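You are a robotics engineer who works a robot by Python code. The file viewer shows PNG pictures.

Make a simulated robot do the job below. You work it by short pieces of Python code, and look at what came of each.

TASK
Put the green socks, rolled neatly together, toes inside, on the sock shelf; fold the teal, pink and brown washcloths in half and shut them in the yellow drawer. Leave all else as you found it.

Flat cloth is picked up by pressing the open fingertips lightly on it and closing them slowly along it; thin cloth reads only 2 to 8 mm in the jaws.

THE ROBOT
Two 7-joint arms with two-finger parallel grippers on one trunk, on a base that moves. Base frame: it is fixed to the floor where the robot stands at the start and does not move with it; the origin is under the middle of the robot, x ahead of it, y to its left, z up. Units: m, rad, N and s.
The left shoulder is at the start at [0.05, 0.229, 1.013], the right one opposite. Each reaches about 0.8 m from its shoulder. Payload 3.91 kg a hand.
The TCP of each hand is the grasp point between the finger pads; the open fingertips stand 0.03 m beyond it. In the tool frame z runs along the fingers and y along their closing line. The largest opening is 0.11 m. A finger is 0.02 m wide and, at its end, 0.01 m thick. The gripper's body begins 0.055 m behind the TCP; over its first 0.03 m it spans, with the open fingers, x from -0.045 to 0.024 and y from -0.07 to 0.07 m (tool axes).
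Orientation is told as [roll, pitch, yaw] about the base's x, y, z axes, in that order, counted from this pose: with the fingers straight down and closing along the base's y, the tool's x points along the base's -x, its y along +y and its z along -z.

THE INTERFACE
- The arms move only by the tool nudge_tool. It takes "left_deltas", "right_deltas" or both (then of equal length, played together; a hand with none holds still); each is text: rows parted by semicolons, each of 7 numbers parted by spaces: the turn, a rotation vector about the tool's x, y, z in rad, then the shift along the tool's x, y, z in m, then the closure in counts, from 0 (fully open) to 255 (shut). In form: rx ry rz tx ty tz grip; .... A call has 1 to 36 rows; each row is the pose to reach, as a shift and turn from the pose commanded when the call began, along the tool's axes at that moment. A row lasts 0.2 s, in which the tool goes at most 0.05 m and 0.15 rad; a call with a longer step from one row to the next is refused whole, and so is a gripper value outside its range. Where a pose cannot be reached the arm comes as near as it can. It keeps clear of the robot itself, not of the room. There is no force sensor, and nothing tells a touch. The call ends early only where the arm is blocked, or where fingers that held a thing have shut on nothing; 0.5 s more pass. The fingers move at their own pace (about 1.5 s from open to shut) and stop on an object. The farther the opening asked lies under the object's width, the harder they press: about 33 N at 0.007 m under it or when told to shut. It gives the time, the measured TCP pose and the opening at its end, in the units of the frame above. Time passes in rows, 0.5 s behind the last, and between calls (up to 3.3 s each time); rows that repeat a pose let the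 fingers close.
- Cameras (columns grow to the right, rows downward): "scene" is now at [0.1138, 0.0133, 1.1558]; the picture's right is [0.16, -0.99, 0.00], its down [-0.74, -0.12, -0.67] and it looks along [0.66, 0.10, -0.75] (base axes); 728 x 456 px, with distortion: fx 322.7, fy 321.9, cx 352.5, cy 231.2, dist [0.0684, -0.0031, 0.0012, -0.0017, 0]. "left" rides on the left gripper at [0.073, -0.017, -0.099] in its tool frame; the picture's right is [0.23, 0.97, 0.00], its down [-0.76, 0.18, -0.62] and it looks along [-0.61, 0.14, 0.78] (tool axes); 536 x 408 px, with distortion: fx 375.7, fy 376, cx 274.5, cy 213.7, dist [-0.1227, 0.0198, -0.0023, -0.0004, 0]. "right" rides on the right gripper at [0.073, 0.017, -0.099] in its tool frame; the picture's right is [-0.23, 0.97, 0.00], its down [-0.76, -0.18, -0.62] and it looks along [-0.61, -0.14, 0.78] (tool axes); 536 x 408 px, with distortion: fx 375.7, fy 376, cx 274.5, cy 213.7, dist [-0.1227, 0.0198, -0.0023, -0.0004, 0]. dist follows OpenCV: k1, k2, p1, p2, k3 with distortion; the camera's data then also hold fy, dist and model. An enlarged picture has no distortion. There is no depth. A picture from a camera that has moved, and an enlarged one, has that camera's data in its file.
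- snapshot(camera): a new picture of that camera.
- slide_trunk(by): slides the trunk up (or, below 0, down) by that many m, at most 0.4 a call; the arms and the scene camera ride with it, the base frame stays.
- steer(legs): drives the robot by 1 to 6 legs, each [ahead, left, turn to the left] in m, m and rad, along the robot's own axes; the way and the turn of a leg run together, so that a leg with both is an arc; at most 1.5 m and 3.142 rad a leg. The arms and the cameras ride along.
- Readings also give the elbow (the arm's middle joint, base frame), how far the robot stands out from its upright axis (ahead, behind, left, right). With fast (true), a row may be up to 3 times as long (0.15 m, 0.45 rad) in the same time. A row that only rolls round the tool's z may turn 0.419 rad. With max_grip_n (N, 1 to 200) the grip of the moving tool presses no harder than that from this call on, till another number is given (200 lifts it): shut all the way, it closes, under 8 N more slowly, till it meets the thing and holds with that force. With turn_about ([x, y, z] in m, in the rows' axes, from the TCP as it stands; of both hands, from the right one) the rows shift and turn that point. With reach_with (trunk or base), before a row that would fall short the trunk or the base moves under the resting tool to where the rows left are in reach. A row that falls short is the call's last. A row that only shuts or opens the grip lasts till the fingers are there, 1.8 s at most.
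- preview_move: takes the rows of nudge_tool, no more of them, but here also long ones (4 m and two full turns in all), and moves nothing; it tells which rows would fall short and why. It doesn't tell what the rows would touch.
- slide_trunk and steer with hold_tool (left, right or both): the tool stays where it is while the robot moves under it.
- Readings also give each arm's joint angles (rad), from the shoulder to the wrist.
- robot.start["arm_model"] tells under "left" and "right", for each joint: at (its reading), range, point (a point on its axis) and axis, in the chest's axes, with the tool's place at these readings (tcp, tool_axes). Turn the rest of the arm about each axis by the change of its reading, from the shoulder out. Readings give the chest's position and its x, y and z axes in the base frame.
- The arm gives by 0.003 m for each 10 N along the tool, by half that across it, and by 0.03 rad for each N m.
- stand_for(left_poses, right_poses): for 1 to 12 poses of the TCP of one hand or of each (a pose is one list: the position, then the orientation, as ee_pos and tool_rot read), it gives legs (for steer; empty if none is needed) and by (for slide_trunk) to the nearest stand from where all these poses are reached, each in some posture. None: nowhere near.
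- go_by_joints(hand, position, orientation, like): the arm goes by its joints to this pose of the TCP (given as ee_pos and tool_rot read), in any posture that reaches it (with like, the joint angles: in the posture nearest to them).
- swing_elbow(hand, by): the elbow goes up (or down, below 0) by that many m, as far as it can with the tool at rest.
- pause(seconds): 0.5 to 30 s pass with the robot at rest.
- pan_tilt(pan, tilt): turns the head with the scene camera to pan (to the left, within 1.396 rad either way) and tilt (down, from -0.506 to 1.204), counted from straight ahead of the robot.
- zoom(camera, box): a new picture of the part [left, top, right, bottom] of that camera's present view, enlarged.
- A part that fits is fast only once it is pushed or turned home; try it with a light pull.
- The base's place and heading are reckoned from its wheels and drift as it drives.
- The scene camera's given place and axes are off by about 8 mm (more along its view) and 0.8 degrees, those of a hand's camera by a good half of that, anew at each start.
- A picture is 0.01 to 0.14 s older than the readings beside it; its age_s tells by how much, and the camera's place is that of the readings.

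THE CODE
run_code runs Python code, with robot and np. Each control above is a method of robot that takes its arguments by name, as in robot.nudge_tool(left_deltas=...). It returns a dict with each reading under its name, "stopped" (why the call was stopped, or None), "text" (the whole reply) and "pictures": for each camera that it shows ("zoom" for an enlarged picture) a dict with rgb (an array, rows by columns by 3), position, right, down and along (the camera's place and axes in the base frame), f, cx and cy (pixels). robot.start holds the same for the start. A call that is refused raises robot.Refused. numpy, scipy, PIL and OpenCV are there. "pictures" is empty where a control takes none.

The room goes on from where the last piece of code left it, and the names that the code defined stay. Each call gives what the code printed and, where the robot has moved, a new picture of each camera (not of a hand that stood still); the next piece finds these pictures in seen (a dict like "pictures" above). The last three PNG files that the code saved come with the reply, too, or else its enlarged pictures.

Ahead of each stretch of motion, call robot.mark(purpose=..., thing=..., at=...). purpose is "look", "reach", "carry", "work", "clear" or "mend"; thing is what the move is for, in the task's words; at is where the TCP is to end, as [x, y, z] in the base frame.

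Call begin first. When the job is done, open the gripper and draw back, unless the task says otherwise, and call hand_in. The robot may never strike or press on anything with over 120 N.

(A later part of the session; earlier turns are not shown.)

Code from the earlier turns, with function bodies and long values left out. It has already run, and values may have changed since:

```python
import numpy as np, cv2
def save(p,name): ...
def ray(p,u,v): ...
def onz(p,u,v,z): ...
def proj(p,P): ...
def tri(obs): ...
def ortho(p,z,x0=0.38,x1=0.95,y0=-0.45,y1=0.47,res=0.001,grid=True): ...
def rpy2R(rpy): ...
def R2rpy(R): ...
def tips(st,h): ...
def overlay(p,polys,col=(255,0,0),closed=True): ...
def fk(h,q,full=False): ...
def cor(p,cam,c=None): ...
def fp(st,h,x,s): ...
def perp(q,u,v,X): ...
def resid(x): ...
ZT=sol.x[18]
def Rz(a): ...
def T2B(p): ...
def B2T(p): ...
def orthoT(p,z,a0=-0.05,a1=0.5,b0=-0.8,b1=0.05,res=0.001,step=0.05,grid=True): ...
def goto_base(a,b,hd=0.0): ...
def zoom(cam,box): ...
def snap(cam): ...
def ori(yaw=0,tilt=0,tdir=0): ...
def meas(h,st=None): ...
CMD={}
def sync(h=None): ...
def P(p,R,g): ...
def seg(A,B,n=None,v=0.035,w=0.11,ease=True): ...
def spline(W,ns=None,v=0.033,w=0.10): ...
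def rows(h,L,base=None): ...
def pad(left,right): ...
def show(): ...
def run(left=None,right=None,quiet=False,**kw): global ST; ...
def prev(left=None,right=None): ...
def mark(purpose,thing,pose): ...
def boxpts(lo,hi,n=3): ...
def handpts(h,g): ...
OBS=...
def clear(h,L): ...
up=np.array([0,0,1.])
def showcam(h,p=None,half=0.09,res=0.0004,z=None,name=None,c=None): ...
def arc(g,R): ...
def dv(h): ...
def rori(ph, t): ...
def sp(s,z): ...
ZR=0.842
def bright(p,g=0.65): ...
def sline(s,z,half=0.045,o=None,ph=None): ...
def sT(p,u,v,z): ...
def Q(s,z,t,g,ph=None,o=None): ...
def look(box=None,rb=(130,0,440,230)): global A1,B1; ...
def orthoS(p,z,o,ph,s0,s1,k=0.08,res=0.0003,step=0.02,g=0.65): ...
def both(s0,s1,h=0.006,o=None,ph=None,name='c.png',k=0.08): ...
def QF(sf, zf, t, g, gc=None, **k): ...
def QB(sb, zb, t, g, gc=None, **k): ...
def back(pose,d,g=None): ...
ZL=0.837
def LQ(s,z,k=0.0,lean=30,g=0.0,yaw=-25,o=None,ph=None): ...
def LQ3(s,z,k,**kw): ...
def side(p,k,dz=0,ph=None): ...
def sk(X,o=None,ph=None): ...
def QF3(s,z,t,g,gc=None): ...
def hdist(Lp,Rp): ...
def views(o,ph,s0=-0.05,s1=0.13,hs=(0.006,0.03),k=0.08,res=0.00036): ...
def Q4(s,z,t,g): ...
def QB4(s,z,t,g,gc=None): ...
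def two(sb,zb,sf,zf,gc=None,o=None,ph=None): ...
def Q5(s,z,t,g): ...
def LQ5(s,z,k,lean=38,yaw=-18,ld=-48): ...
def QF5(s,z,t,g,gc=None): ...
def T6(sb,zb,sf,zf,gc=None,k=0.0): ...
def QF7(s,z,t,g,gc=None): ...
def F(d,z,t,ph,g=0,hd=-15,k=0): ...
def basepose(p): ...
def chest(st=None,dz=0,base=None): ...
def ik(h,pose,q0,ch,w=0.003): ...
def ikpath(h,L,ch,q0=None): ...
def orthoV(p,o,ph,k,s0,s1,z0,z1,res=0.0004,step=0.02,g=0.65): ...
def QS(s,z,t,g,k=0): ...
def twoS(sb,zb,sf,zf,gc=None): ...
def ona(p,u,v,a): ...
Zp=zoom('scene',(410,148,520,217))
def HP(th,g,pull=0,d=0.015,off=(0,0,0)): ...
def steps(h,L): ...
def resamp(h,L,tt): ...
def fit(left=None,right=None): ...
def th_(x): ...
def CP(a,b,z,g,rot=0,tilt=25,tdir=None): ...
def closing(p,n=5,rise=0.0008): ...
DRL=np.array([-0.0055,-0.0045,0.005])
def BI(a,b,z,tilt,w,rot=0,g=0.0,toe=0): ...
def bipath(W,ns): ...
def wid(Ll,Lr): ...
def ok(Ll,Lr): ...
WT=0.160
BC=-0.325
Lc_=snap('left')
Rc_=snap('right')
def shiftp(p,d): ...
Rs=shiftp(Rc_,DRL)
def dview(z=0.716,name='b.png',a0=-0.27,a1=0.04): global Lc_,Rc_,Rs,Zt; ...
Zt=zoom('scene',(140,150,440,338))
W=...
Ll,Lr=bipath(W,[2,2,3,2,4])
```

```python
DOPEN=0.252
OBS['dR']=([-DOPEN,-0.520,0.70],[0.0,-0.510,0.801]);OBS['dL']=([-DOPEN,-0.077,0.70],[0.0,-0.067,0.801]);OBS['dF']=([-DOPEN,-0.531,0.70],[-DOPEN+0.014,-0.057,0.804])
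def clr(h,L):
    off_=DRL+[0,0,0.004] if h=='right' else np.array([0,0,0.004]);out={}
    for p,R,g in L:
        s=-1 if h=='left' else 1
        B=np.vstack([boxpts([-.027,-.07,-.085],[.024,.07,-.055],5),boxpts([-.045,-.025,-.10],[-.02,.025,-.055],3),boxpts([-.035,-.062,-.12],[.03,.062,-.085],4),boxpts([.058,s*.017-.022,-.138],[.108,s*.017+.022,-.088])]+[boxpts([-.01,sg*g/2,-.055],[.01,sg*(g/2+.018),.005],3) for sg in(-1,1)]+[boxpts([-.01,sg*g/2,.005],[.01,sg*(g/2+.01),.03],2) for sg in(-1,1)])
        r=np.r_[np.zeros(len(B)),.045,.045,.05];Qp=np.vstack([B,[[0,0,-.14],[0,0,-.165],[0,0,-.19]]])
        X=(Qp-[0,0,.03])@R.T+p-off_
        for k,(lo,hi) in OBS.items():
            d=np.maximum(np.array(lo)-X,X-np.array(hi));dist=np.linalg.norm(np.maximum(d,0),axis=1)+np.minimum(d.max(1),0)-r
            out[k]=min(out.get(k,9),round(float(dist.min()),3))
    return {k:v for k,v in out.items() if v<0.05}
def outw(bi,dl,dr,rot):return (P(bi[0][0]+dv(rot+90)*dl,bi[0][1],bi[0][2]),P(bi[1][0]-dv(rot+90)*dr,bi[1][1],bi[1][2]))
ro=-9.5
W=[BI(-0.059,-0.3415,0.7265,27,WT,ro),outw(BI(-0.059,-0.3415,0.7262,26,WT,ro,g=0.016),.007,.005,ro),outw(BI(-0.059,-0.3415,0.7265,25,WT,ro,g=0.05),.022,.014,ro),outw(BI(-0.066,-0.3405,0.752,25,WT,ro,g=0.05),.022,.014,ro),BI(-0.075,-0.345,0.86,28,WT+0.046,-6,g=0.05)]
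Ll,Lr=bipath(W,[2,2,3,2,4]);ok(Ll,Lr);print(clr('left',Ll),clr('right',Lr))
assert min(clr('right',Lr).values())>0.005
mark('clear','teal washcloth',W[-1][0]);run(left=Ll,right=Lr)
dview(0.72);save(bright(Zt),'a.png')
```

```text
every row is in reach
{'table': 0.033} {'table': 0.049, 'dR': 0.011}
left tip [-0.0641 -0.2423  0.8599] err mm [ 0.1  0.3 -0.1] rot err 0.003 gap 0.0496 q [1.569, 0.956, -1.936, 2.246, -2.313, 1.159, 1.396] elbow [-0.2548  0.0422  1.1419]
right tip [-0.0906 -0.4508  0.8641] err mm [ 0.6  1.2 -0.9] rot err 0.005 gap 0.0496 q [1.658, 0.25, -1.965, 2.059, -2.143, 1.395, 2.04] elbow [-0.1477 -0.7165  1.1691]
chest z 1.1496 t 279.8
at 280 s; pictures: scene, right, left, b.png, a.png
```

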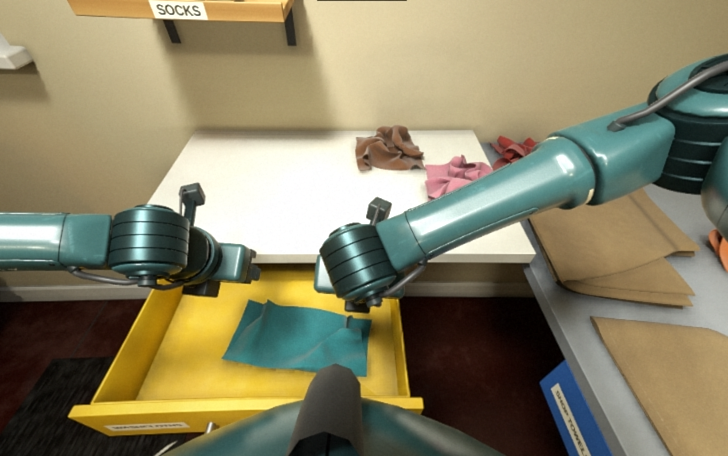

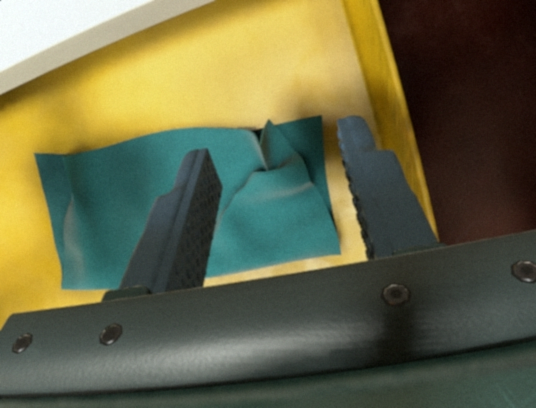

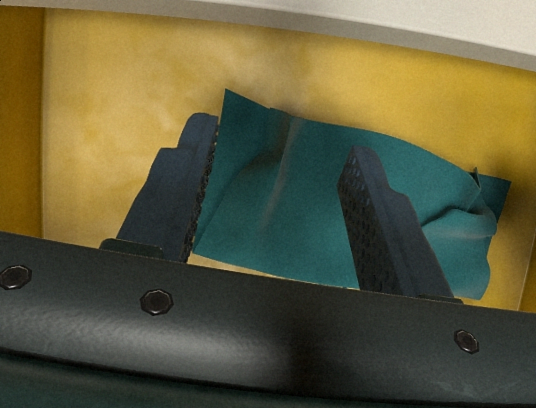

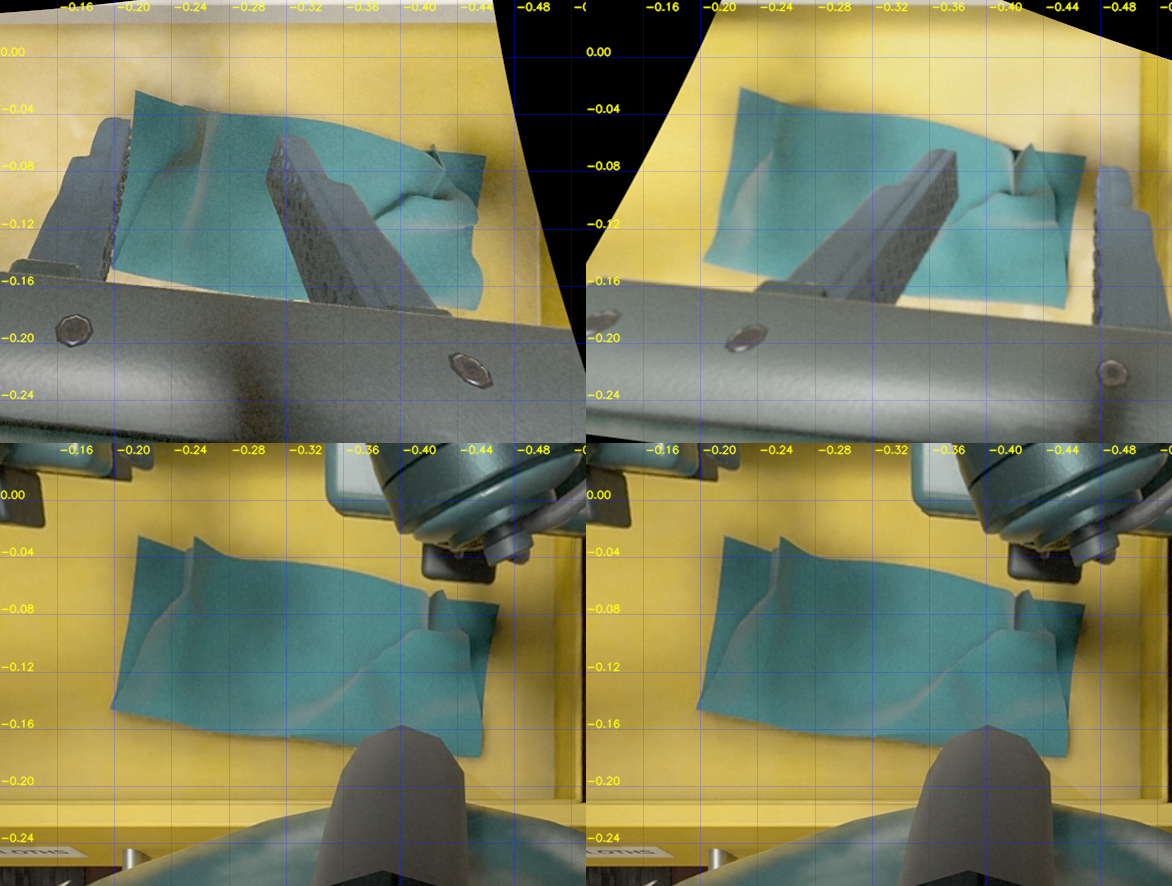

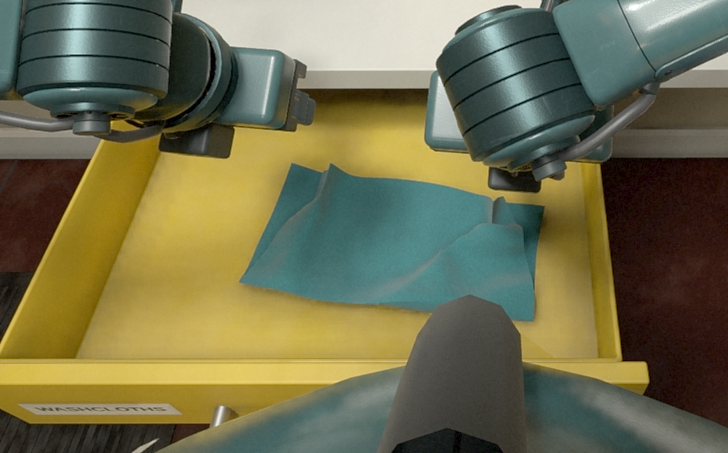

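```python
Lz=zoom('left',(190,70,350,192));Rz_=zoom('right',(205,95,355,209))
save(np.hstack([bright(Lz,0.5),bright(Rz_,0.5)]),'b.png')
Z1_=zoom('scene',(225,290,305,340));Z2_=zoom('scene',(310,305,390,355))
save(np.vstack([bright(Z1_),bright(Z2_)]),'a.png')
save(np.hstack([bright(orthoT(Lz,0.72,-0.12,0.0,-0.32,-0.19,0.00025,0.01),0.5),bright(orthoT(Rz_,0.725,-0.16,-0.04,-0.50,-0.37,0.00025,0.01),0.5)]),'c.png')
```

```text
at 280 s; pictures: b.png, a.png, c.png
```

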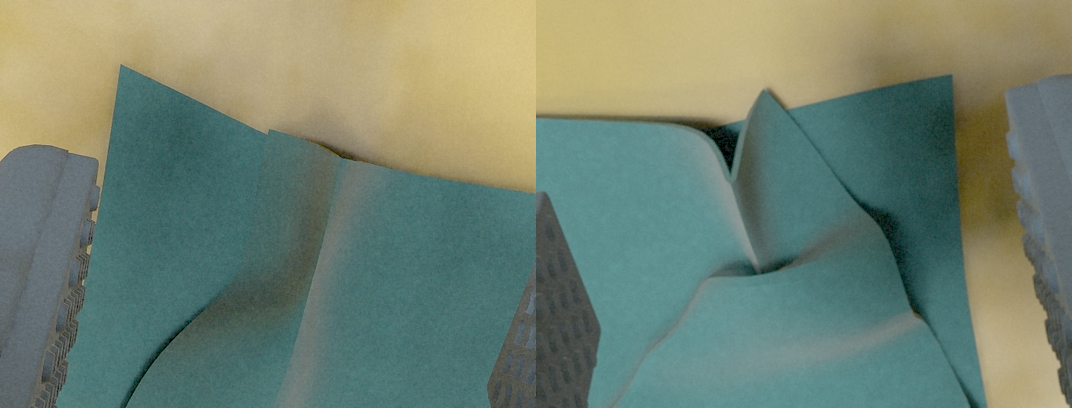

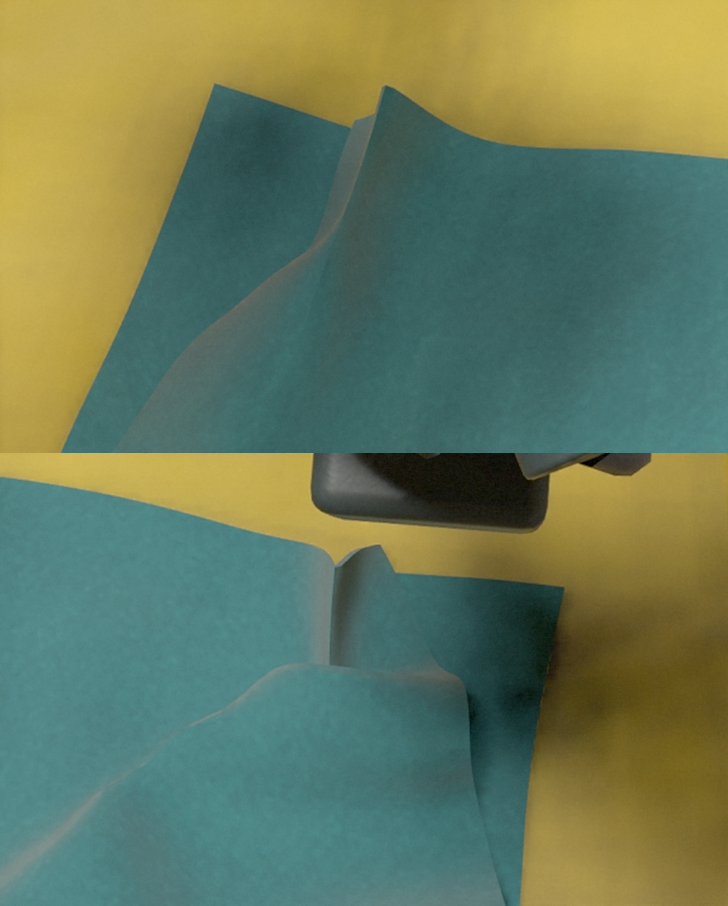

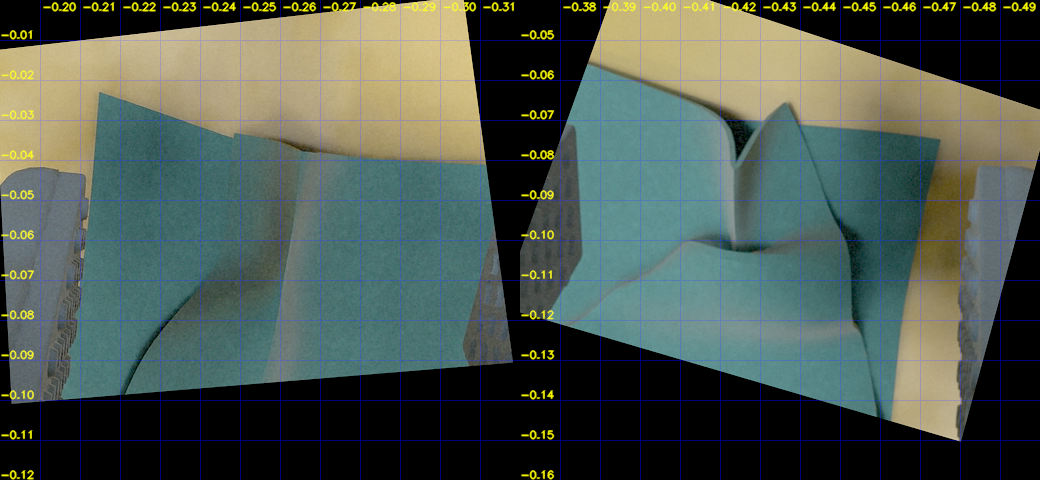

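```python
ro=-9.5
SL=lambda z,g=0.02,o=0:CP(*(np.array([-0.038,-0.2665,z])+dv(ro+90)*o),g,ro,20)
SR=lambda z,g=0.02,o=0:CP(*(np.array([-0.074,-0.4195,z+0.005])-dv(ro+90)*o),g,ro,20)
W=[(SL(0.755,0.024),SR(0.755,0.024)),(SL(0.732),SR(0.732)),(SL(0.7215),SR(0.7215))]
Ll,Lr=bipath(W,[4,2,2]);ok(Ll,Lr);print(clr('left',Ll),clr('right',Lr),hdist(Ll,Lr).min())
mark('work','teal washcloth',W[-1][0]);run(left=Ll,right=Lr)
Lz=zoom('left',(150,70,410,268));Rz_=zoom('right',(150,70,410,268))
save(np.hstack([bright(Lz,0.5),bright(Rz_,0.5)]),'b.png')
```

```text
every row is in reach
{'table': 0.023} {'table': 0.033, 'dR': 0.027} 0.017
left tip [-0.0384 -0.2659  0.7216] err mm [-0.4  0.6  0.1] rot err 0.003 gap 0.019 q [1.319, 0.7, -2.0, 1.812, -2.33, 0.934, 1.302] elbow [-0.2105 -0.0145  1.081 ]
right tip [-0.0736 -0.4184  0.7262] err mm [ 0.4  1.1 -0.3] rot err 0.005 gap 0.0204 q [1.363, 0.091, -2.065, 1.618, -2.203, 1.192, 1.965] elbow [-0.1501 -0.6691  1.078 ]
chest z 1.1512 t 282.2
at 282 s; pictures: scene, right, left, b.png
```

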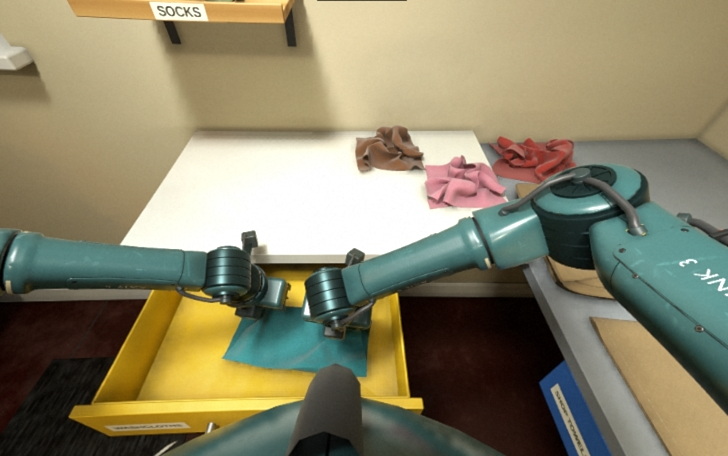

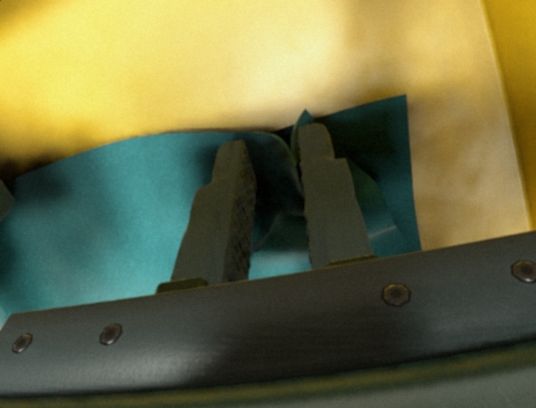

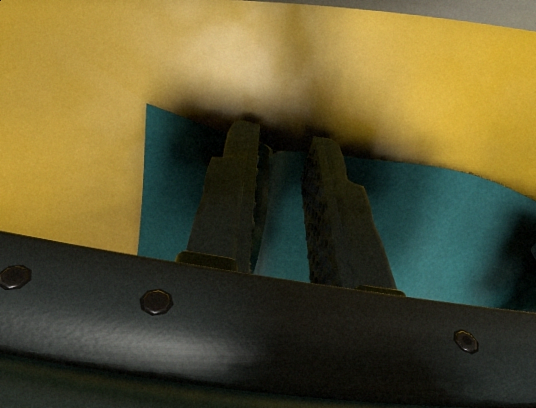

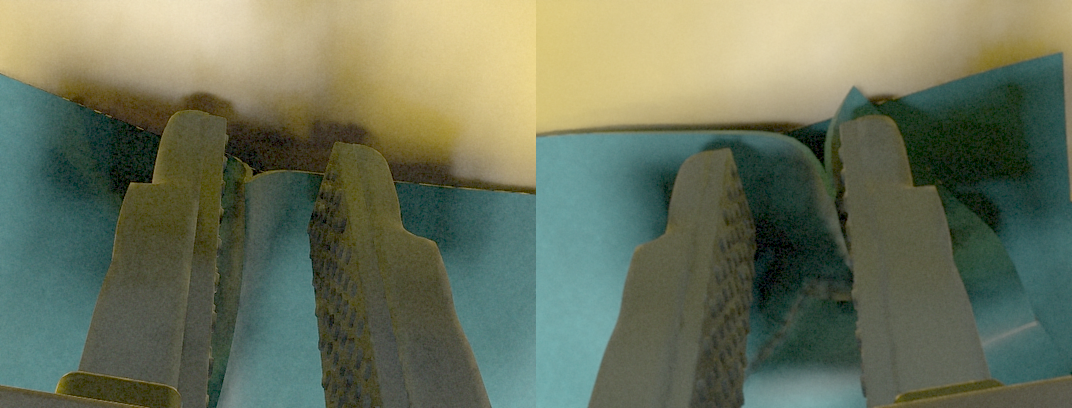

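```python
L2=snap('left');R2_=snap('right')
print(B2T(tri([(Lc_,224,88),(L2,146,103)])[0]),tri([(Lc_,224,88),(L2,146,103)])[1])
print(B2T(tri([(Rc_,322,116),(R2_,406,95)])[0]),tri([(Rc_,322,116),(R2_,406,95)])[1])
```

```text
[-0.0213 -0.2132  0.7086] [5.006016744767792e-05, 5.0060167447714316e-05]
[-0.0741 -0.4759  0.7054] [0.0006309061294170233, 0.0006309061294170771]
at 282 s; pictures: none, as the robot has not moved
```

```python
W=[(SL(0.7135),SR(0.712))]
Ll,Lr=bipath(W,[3]);run(left=Ll,right=Lr)
```

```text
left tip [-0.0381 -0.2661  0.7168] err mm [-0.1  0.4  3.3] rot err 0.004 gap 0.019 q [1.306, 0.695, -2.0, 1.798, -2.342, 0.925, 1.304] elbow [-0.2108 -0.0156  1.0779]
right tip [-0.0735 -0.4177  0.7207] err mm [0.5 1.8 3.7] rot err 0.008 gap 0.0194 q [1.349, 0.087, -2.068, 1.6, -2.213, 1.183, 1.962] elbow [-0.1508 -0.6678  1.0741]
chest z 1.1512 t 283.6
at 284 s; pictures: scene, right, left
```

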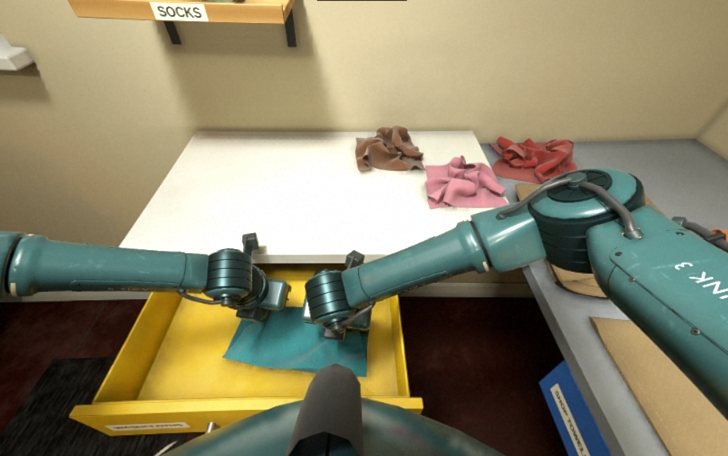

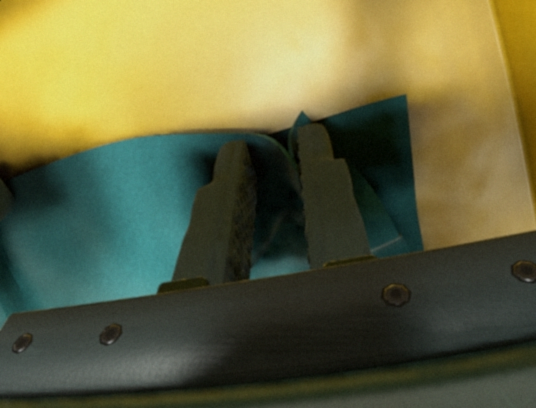

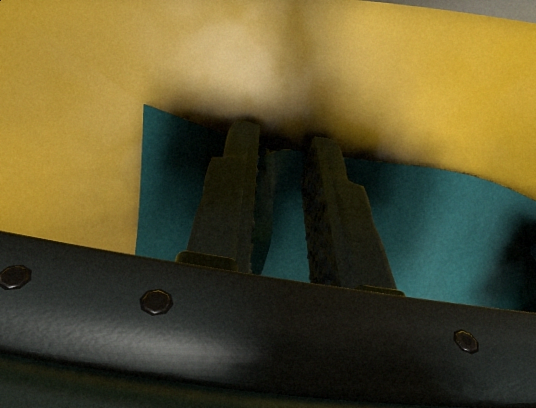

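```python
zl=0.7155;zr=0.7143
W=[(SL(zl),SR(zr)),(SL(zl,0.058,0.019),SR(zr,0.058,0.019)),(SL(0.728,0.058,0.019),SR(0.727,0.058,0.019))]
Ll=seg(CMD['left'],W[0][0],1)+seg(W[0][0],W[1][0],6,ease=False)+[W[1][0]]*2+seg(W[1][0],W[2][0],2)
Lr=seg(CMD['right'],W[0][1],1)+seg(W[0][1],W[1][1],6,ease=False)+[W[1][1]]*2+seg(W[1][1],W[2][1],2)
E=BI(-0.07,-0.345,0.86,26,WT+0.04,-6,g=0.05)
Ll+=seg(Ll[-1],E[0],4);Lr+=seg(Lr[-1],E[1],4)
ok(Ll,Lr);print(clr('left',Ll),clr('right',Lr));assert min(clr('right',Lr).values())>0.005
run(left=Ll,right=Lr)
dview(0.715);save(bright(Zt),'a.png')
```

```text
every row is in reach
{'table': 0.017} {'table': 0.026, 'dR': 0.008}
left tip [-0.0602 -0.2446  0.86  ] err mm [-0.6  1.   0. ] rot err 0.004 gap 0.049 q [1.548, 0.93, -1.908, 2.203, -2.258, 1.166, 1.36] elbow [-0.2491  0.0375  1.1441]
right tip [-0.0862 -0.4486  0.866 ] err mm [-0.2  0.4  1. ] rot err 0.005 gap 0.0503 q [1.649, 0.246, -1.957, 2.016, -2.103, 1.375, 2.0] elbow [-0.1464 -0.7159  1.1719]
chest z 1.1553 t 287.3
at 287 s; pictures: scene, right, left, b.png, a.png
```

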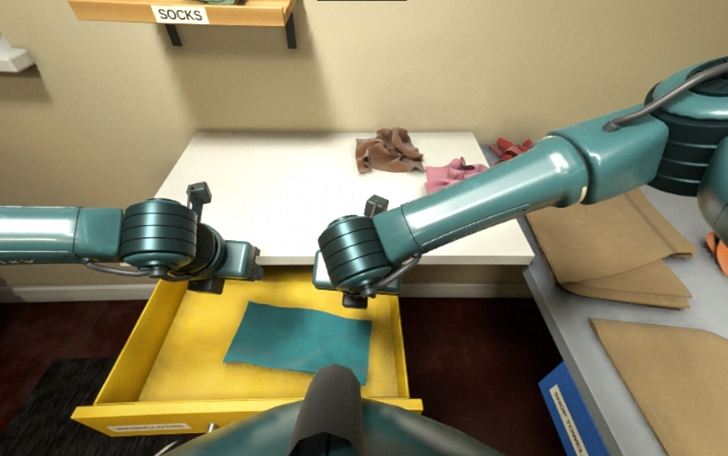

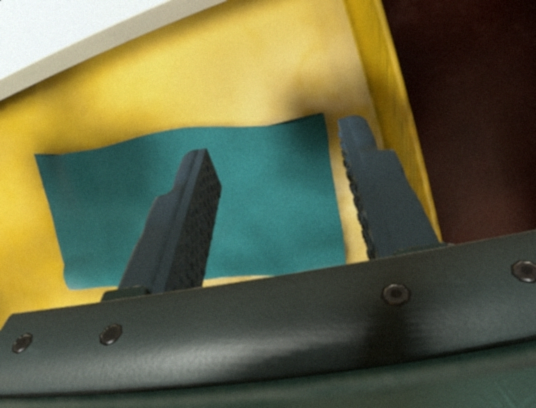

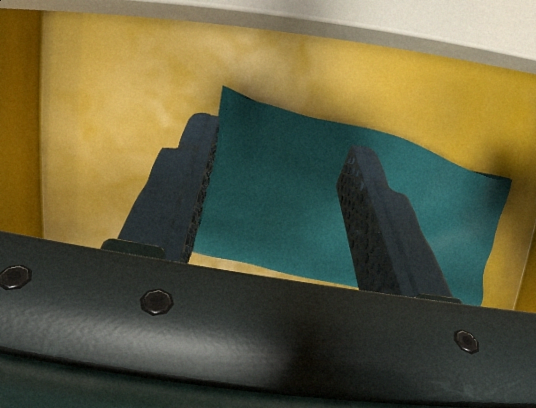

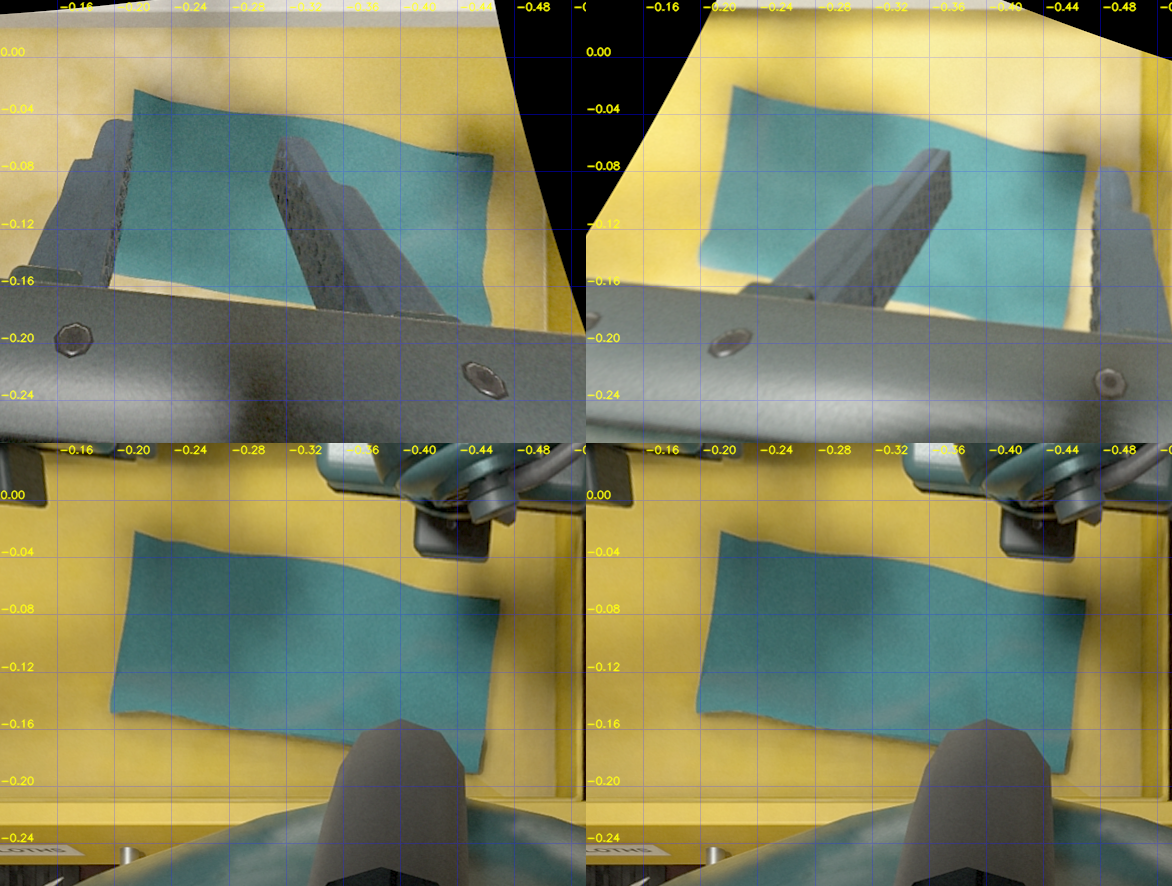

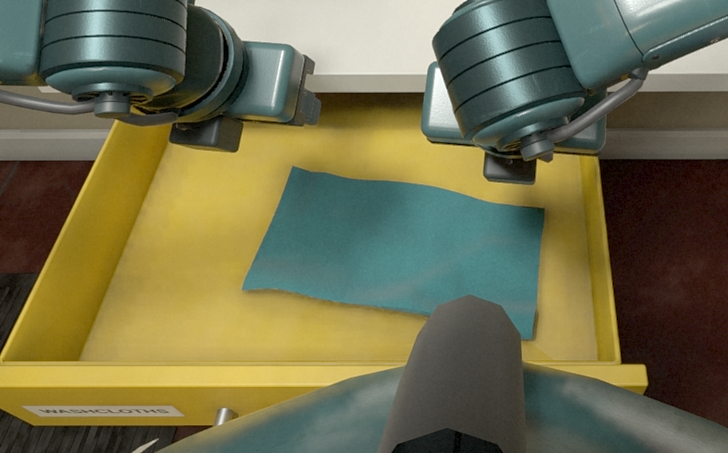

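```python
save(bright(orthoT(Zp,ZT+0.002,0.10,0.33,-0.80,-0.57,0.0003,0.02),0.8),'a.png')
for uv in((140,402),(126,336),(270,383),(657,378),(612,325),(500,391),(350,391)):print(uv,np.round(B2T(onz(Zp,*uv,ZT+0.002)),4))
for t in (32,36,40):
    p=CP(0.133,-0.607,0.845,0,-35,t);q,e,_=ik('left',p,np.array([1.41,-0.066,-1.705,0.744,-1.937,1.019,0.817]),chest());print(t,np.round(q,2),e)
```

```text
(140, 402) [ 0.1214 -0.5968  0.8353]
(126, 336) [ 0.1542 -0.5975  0.8353]
(270, 383) [ 0.1304 -0.6409  0.8353]
(657, 378) [ 0.1322 -0.7681  0.8353]
(612, 325) [ 0.159  -0.7619  0.8353]
(500, 391) [ 0.1261 -0.715   0.8353]
(350, 391) [ 0.1264 -0.6661  0.8353]
32 [ 1.33 -0.38 -1.59  0.43 -1.88  0.84  0.29] 0.002484475973632685
36 [ 1.34 -0.31 -1.68  0.57 -1.91  0.77  0.42] 0.00010603009630343002
40 [ 1.34 -0.25 -1.73  0.69 -2.    0.7   0.56] 4.6252154389567615e-05
at 287 s; pictures: a.png
```

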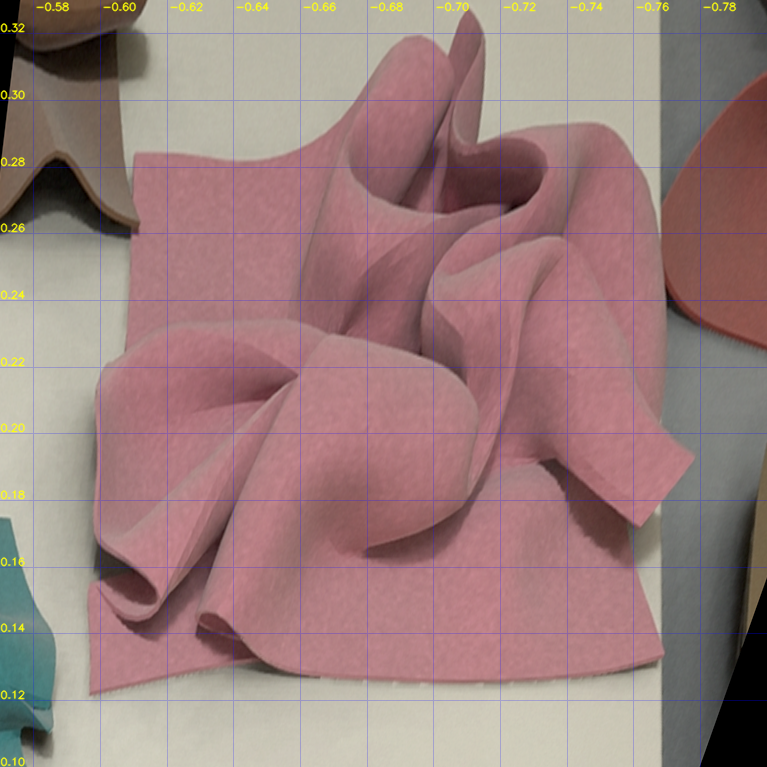

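```python
W=[(CP(-0.005,-0.40,0.885,0.02,-18,32),CP(0.03,-0.62,0.89,0.048,2,20)),(CP(0.105,-0.585,0.875,0.0,-32,38),CP(0.136,-0.738,0.866,0.046,8,15))]
Ll,Lr=bipath(W,[5,7]);ok(Ll,Lr);print(clr('left',Ll),clr('right',Lr),hdist(Ll,Lr).min())
mark('reach','pink washcloth',W[-1][1]);run(left=Ll,right=Lr)
Lc_=snap('left');Rc_=snap('right')
save(np.hstack([bright(orthoT(Lc_,ZL+0.002,0.08,0.20,-0.68,-0.55,0.00025,0.01),0.55),bright(orthoT(Rc_,ZR+0.002,0.08,0.20,-0.80,-0.67,0.00025,0.01),0.55)]),'b.png')
```

```text
every row is in reach
{'table': 0.031} {'table': 0.021} 0.054
left tip [ 0.1045 -0.5851  0.8755] err mm [-0.5 -0.1  0.5] rot err 0.004 gap 0.0 q [1.456, -0.106, -1.763, 1.035, -2.058, 0.845, 0.824] elbow [-0.1464 -0.2532  1.1128]
right tip [ 0.1364 -0.7375  0.8662] err mm [0.4 0.5 0.2] rot err 0.004 gap 0.0473 q [1.604, 0.668, -1.906, 1.084, -1.473, 1.052, 0.276] elbow [-0.1971 -0.8358  1.1541]
chest z 1.1519 t 290.5
at 291 s; pictures: scene, right, left, b.png
```

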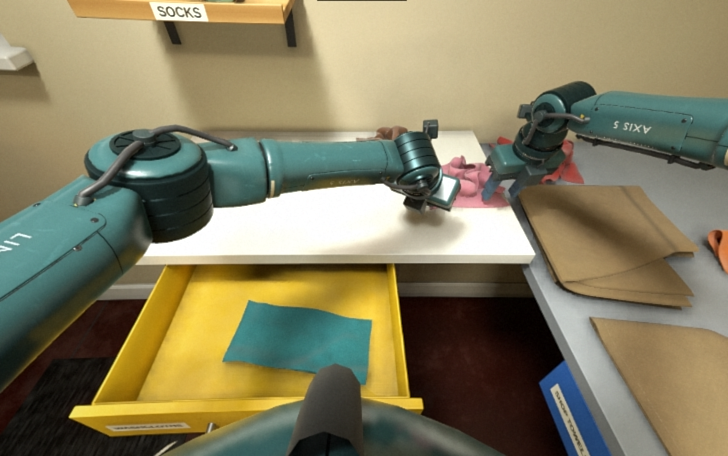

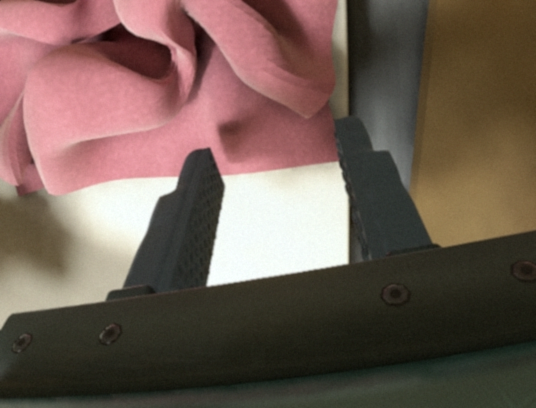

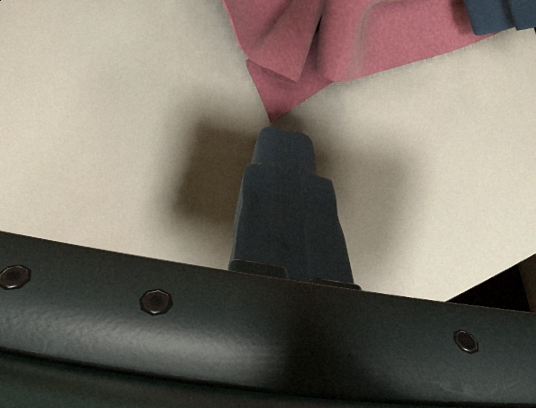

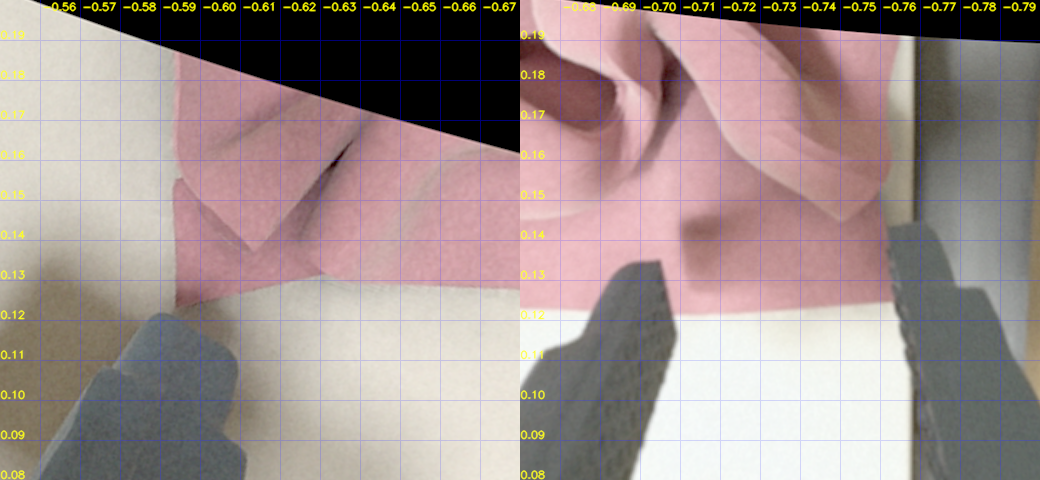

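```python
PRp=CP(0.137,-0.737,0.8445,0.046,6,15)
PLp=CP(0.1372,-0.605,0.8438,0.0,-32,38)
W=[(CP(0.128,-0.599,0.852,0,-32,38),CP(0.135,-0.737,0.853,0.046,6,15)),(PLp,PRp)]
Ll,Lr=bipath(W,[2,2]);ok(Ll,Lr);print(hdist(Ll,Lr).min())
run(left=Ll,right=Lr)
Lz=zoom('left',(150,20,410,218));Rz_=zoom('right',(150,50,410,248))
save(np.hstack([bright(Lz,0.6),bright(Rz_,0.6)]),'b.png')
```

```text
every row is in reach
0.027
left tip [ 0.136  -0.6048  0.8453] err mm [-1.2  0.2  1.5] rot err 0.003 gap 0.0 q [1.354, -0.293, -1.735, 0.623, -1.958, 0.745, 0.564] elbow [-0.1669 -0.3088  1.0859]
right tip [ 0.1372 -0.7358  0.8466] err mm [0.2 1.2 2.1] rot err 0.003 gap 0.0445 q [1.566, 0.649, -1.909, 1.058, -1.484, 1.018, 0.309] elbow [-0.1935 -0.8304  1.1439]
chest z 1.1521 t 291.9
at 292 s; pictures: scene, right, left, b.png
```

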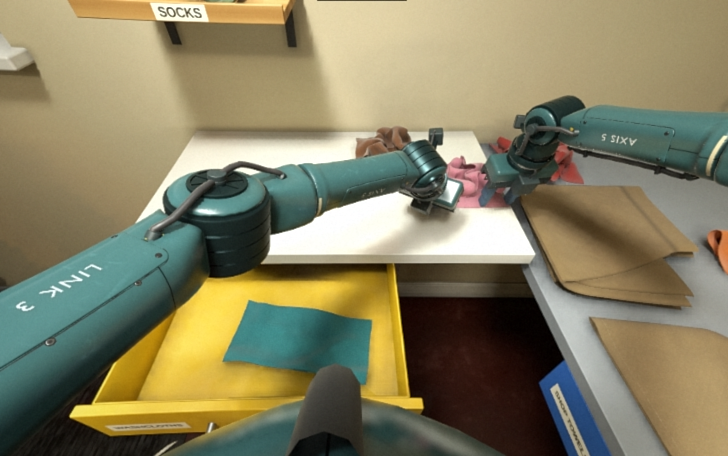

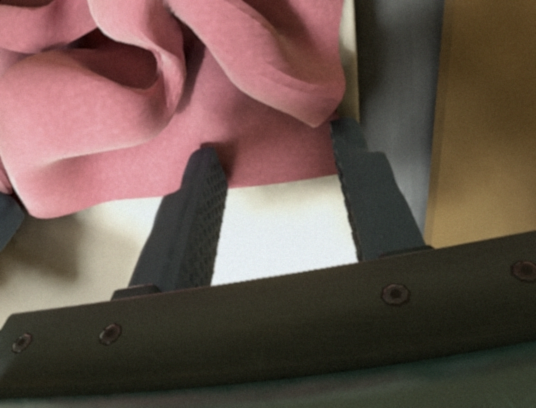

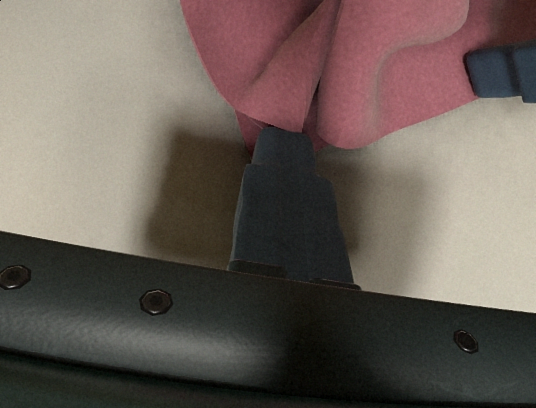

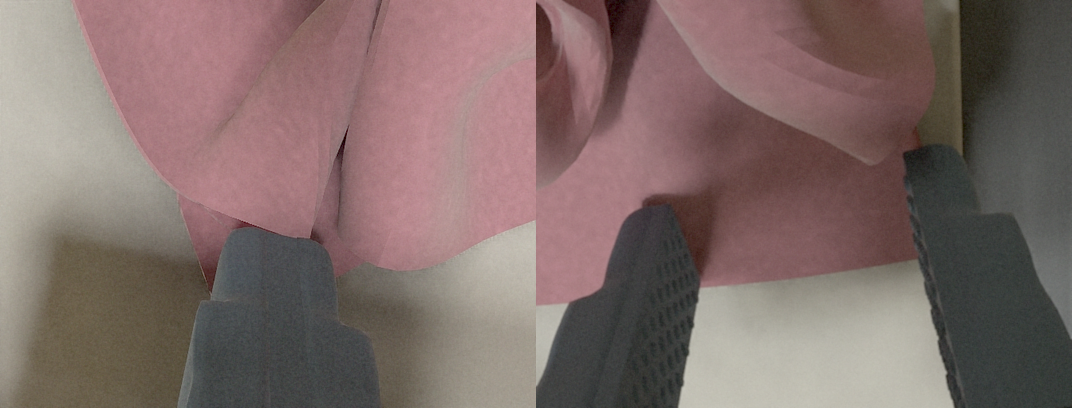

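```python
n=7
Lr=[P(PRp[0]+np.array([-0.010,0,0.0005])*i/n,PRp[1],0.046*(1-i/n)) for i in range(1,n+1)]
Lr+=[P(Lr[-1][0]+up*0.0004,PRp[1],0),P(Lr[-1][0]+up*0.0012,PRp[1],0)]
L1=CP(0.112,-0.563,0.8434,0,-27,36)
Ll=seg(PLp,L1,9)
ok(Ll,Lr);print(hdist(Ll,Lr).min())
run(left=Ll,right=Lr)
Lz=snap('left');Rz_=zoom('right',(150,50,410,248))
save(np.hstack([bright(Lz,0.6),bright(Rz_,0.6)]),'b.png')
```

```text
every row is in reach
0.029
left tip [ 0.1115 -0.5631  0.8447] err mm [-0.5 -0.1  1.3] rot err 0.004 gap 0.0 q [1.41, -0.105, -1.789, 0.99, -2.089, 0.853, 0.89] elbow [-0.1485 -0.2528  1.099 ]
right tip [ 0.1278 -0.7363  0.847 ] err mm [0.8 0.7 0.8] rot err 0.007 gap 0.0024 q [1.576, 0.688, -1.918, 1.127, -1.503, 1.011, 0.344] elbow [-0.2004 -0.8409  1.1469]
chest z 1.152 t 294.6
at 295 s; pictures: scene, right, left, b.png
```

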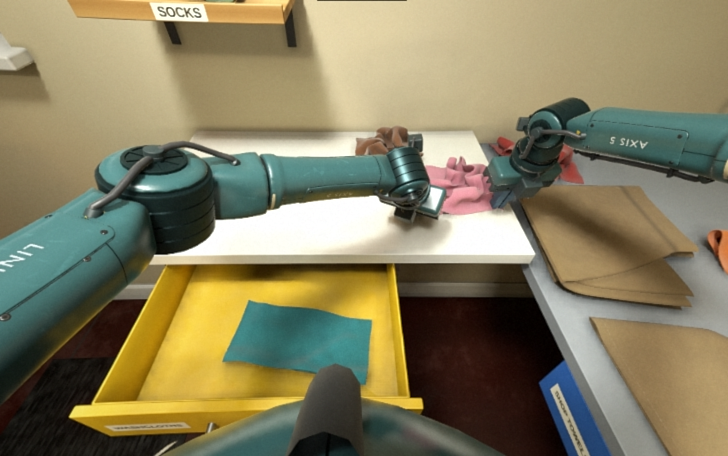

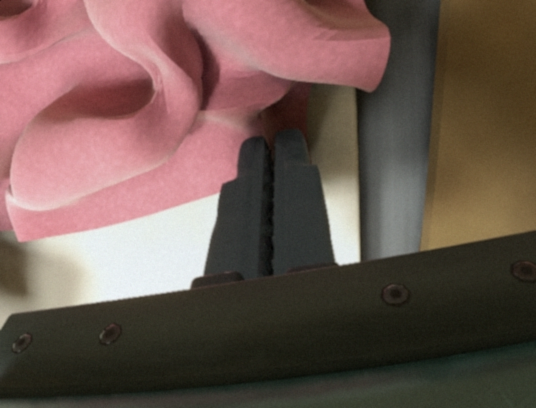

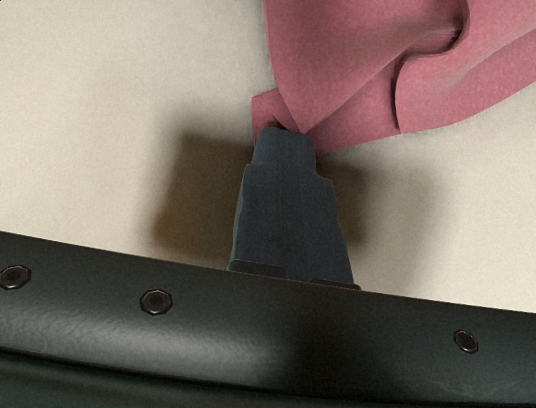

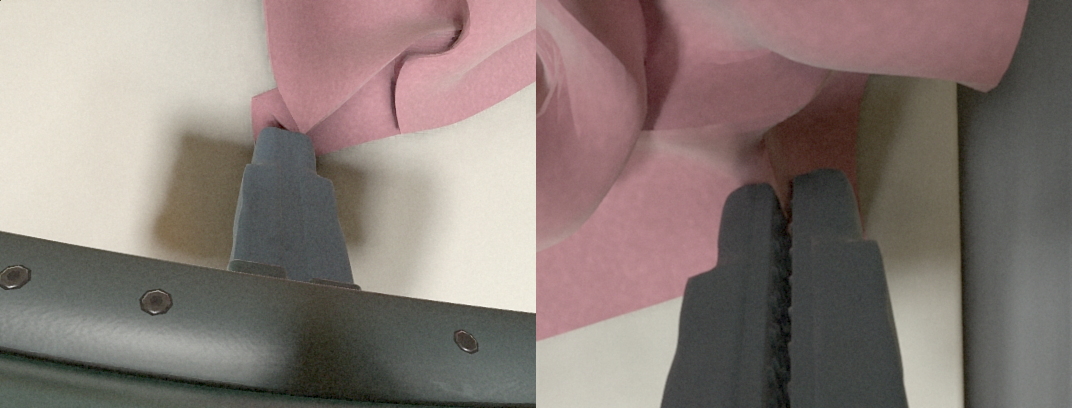

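```python
W=[(CP(0.082,-0.505,0.843,0,-27,36),CP(0.095,-0.699,0.853,0,5,15)),(CP(0.040,-0.43,0.8426,0,-27,36),CP(0.045,-0.629,0.854,0,4,15))]
Ll,Lr=bipath(W,[4,6]);ok(Ll,Lr);print(hdist(Ll,Lr).min(),wid(Ll,Lr))
mark('work','pink washcloth',W[-1][0]);run(left=Ll,right=Lr)
Zt=zoom('scene',(320,140,520,266));save(bright(Zt,0.8),'a.png')
```

```text
every row is in reach
0.069 [0.177 0.182 0.187 0.19  0.193 0.195 0.196 0.197 0.196 0.195]
left tip [ 0.0396 -0.4299  0.844 ] err mm [-0.4  0.1  1.4] rot err 0.005 gap 0.0 q [1.48, 0.394, -1.873, 1.702, -2.307, 0.909, 1.173] elbow [-0.1579 -0.0987  1.119 ]
right tip [ 0.0457 -0.6277  0.854 ] err mm [ 0.7  1.3 -0. ] rot err 0.005 gap 0.0024 q [1.691, 0.677, -2.012, 1.618, -1.712, 1.038, 0.93] elbow [-0.1999 -0.8378  1.1732]
chest z 1.1513 t 297.0
at 297 s; pictures: scene, right, left, a.png
```

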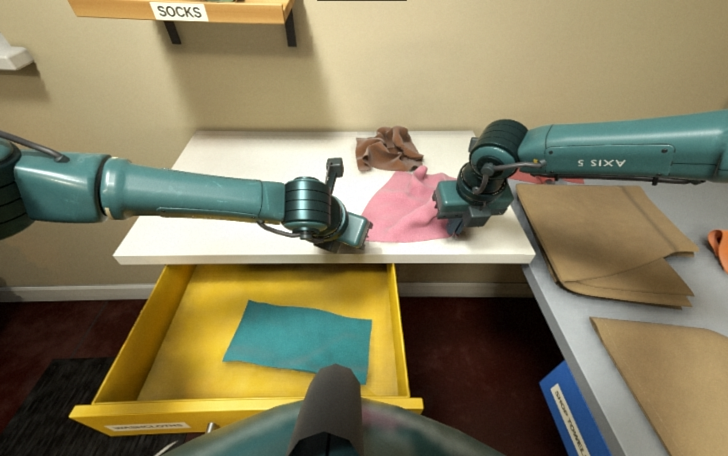

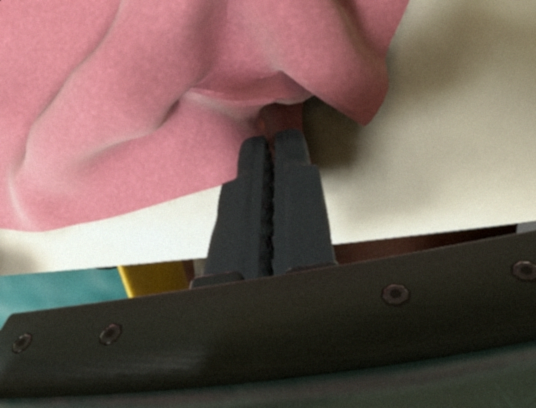

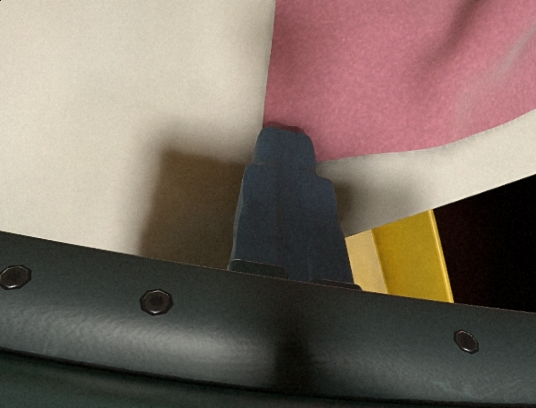

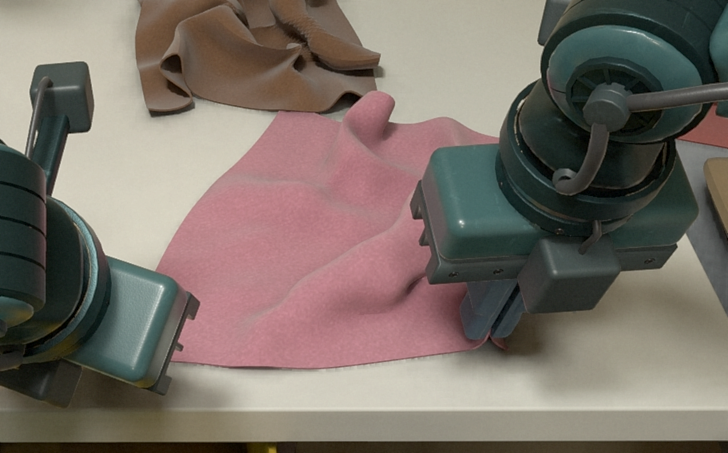

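```python
cl=CMD['left']
Ll=spline([cl,CP(0.040,-0.432,0.853,0.008,-24,33),CP(0.045,-0.453,0.856,0.046,-6,15)],[2,4])
r=prev(left=Ll);assert 'every row is in reach' in r['text'];print(hdist(Ll,[CMD['right']]).min())
mark('reach','pink washcloth',Ll[-1]);run(left=Ll)
Lc_=snap('left')
save(bright(orthoT(Lc_,ZL+0.002,-0.01,0.11,-0.52,-0.39,0.00025,0.01),0.55),'b.png')
```

```text
every row is in reach
0.036
left tip [ 0.0447 -0.4528  0.8559] err mm [-0.3  0.2 -0.1] rot err 0.004 gap 0.0462 q [1.51, 0.124, -1.756, 1.3, -1.819, 1.25, 1.14] elbow [-0.1402 -0.1815  1.129 ]
right tip [ 0.0461 -0.628   0.8538] err mm [ 1.1  1.  -0.2] rot err 0.006 gap 0.0024 q [1.691, 0.677, -2.012, 1.616, -1.71, 1.038, 0.927] elbow [-0.1999 -0.8378  1.1732]
chest z 1.1513 t 298.6
at 299 s; pictures: scene, left, b.png
```

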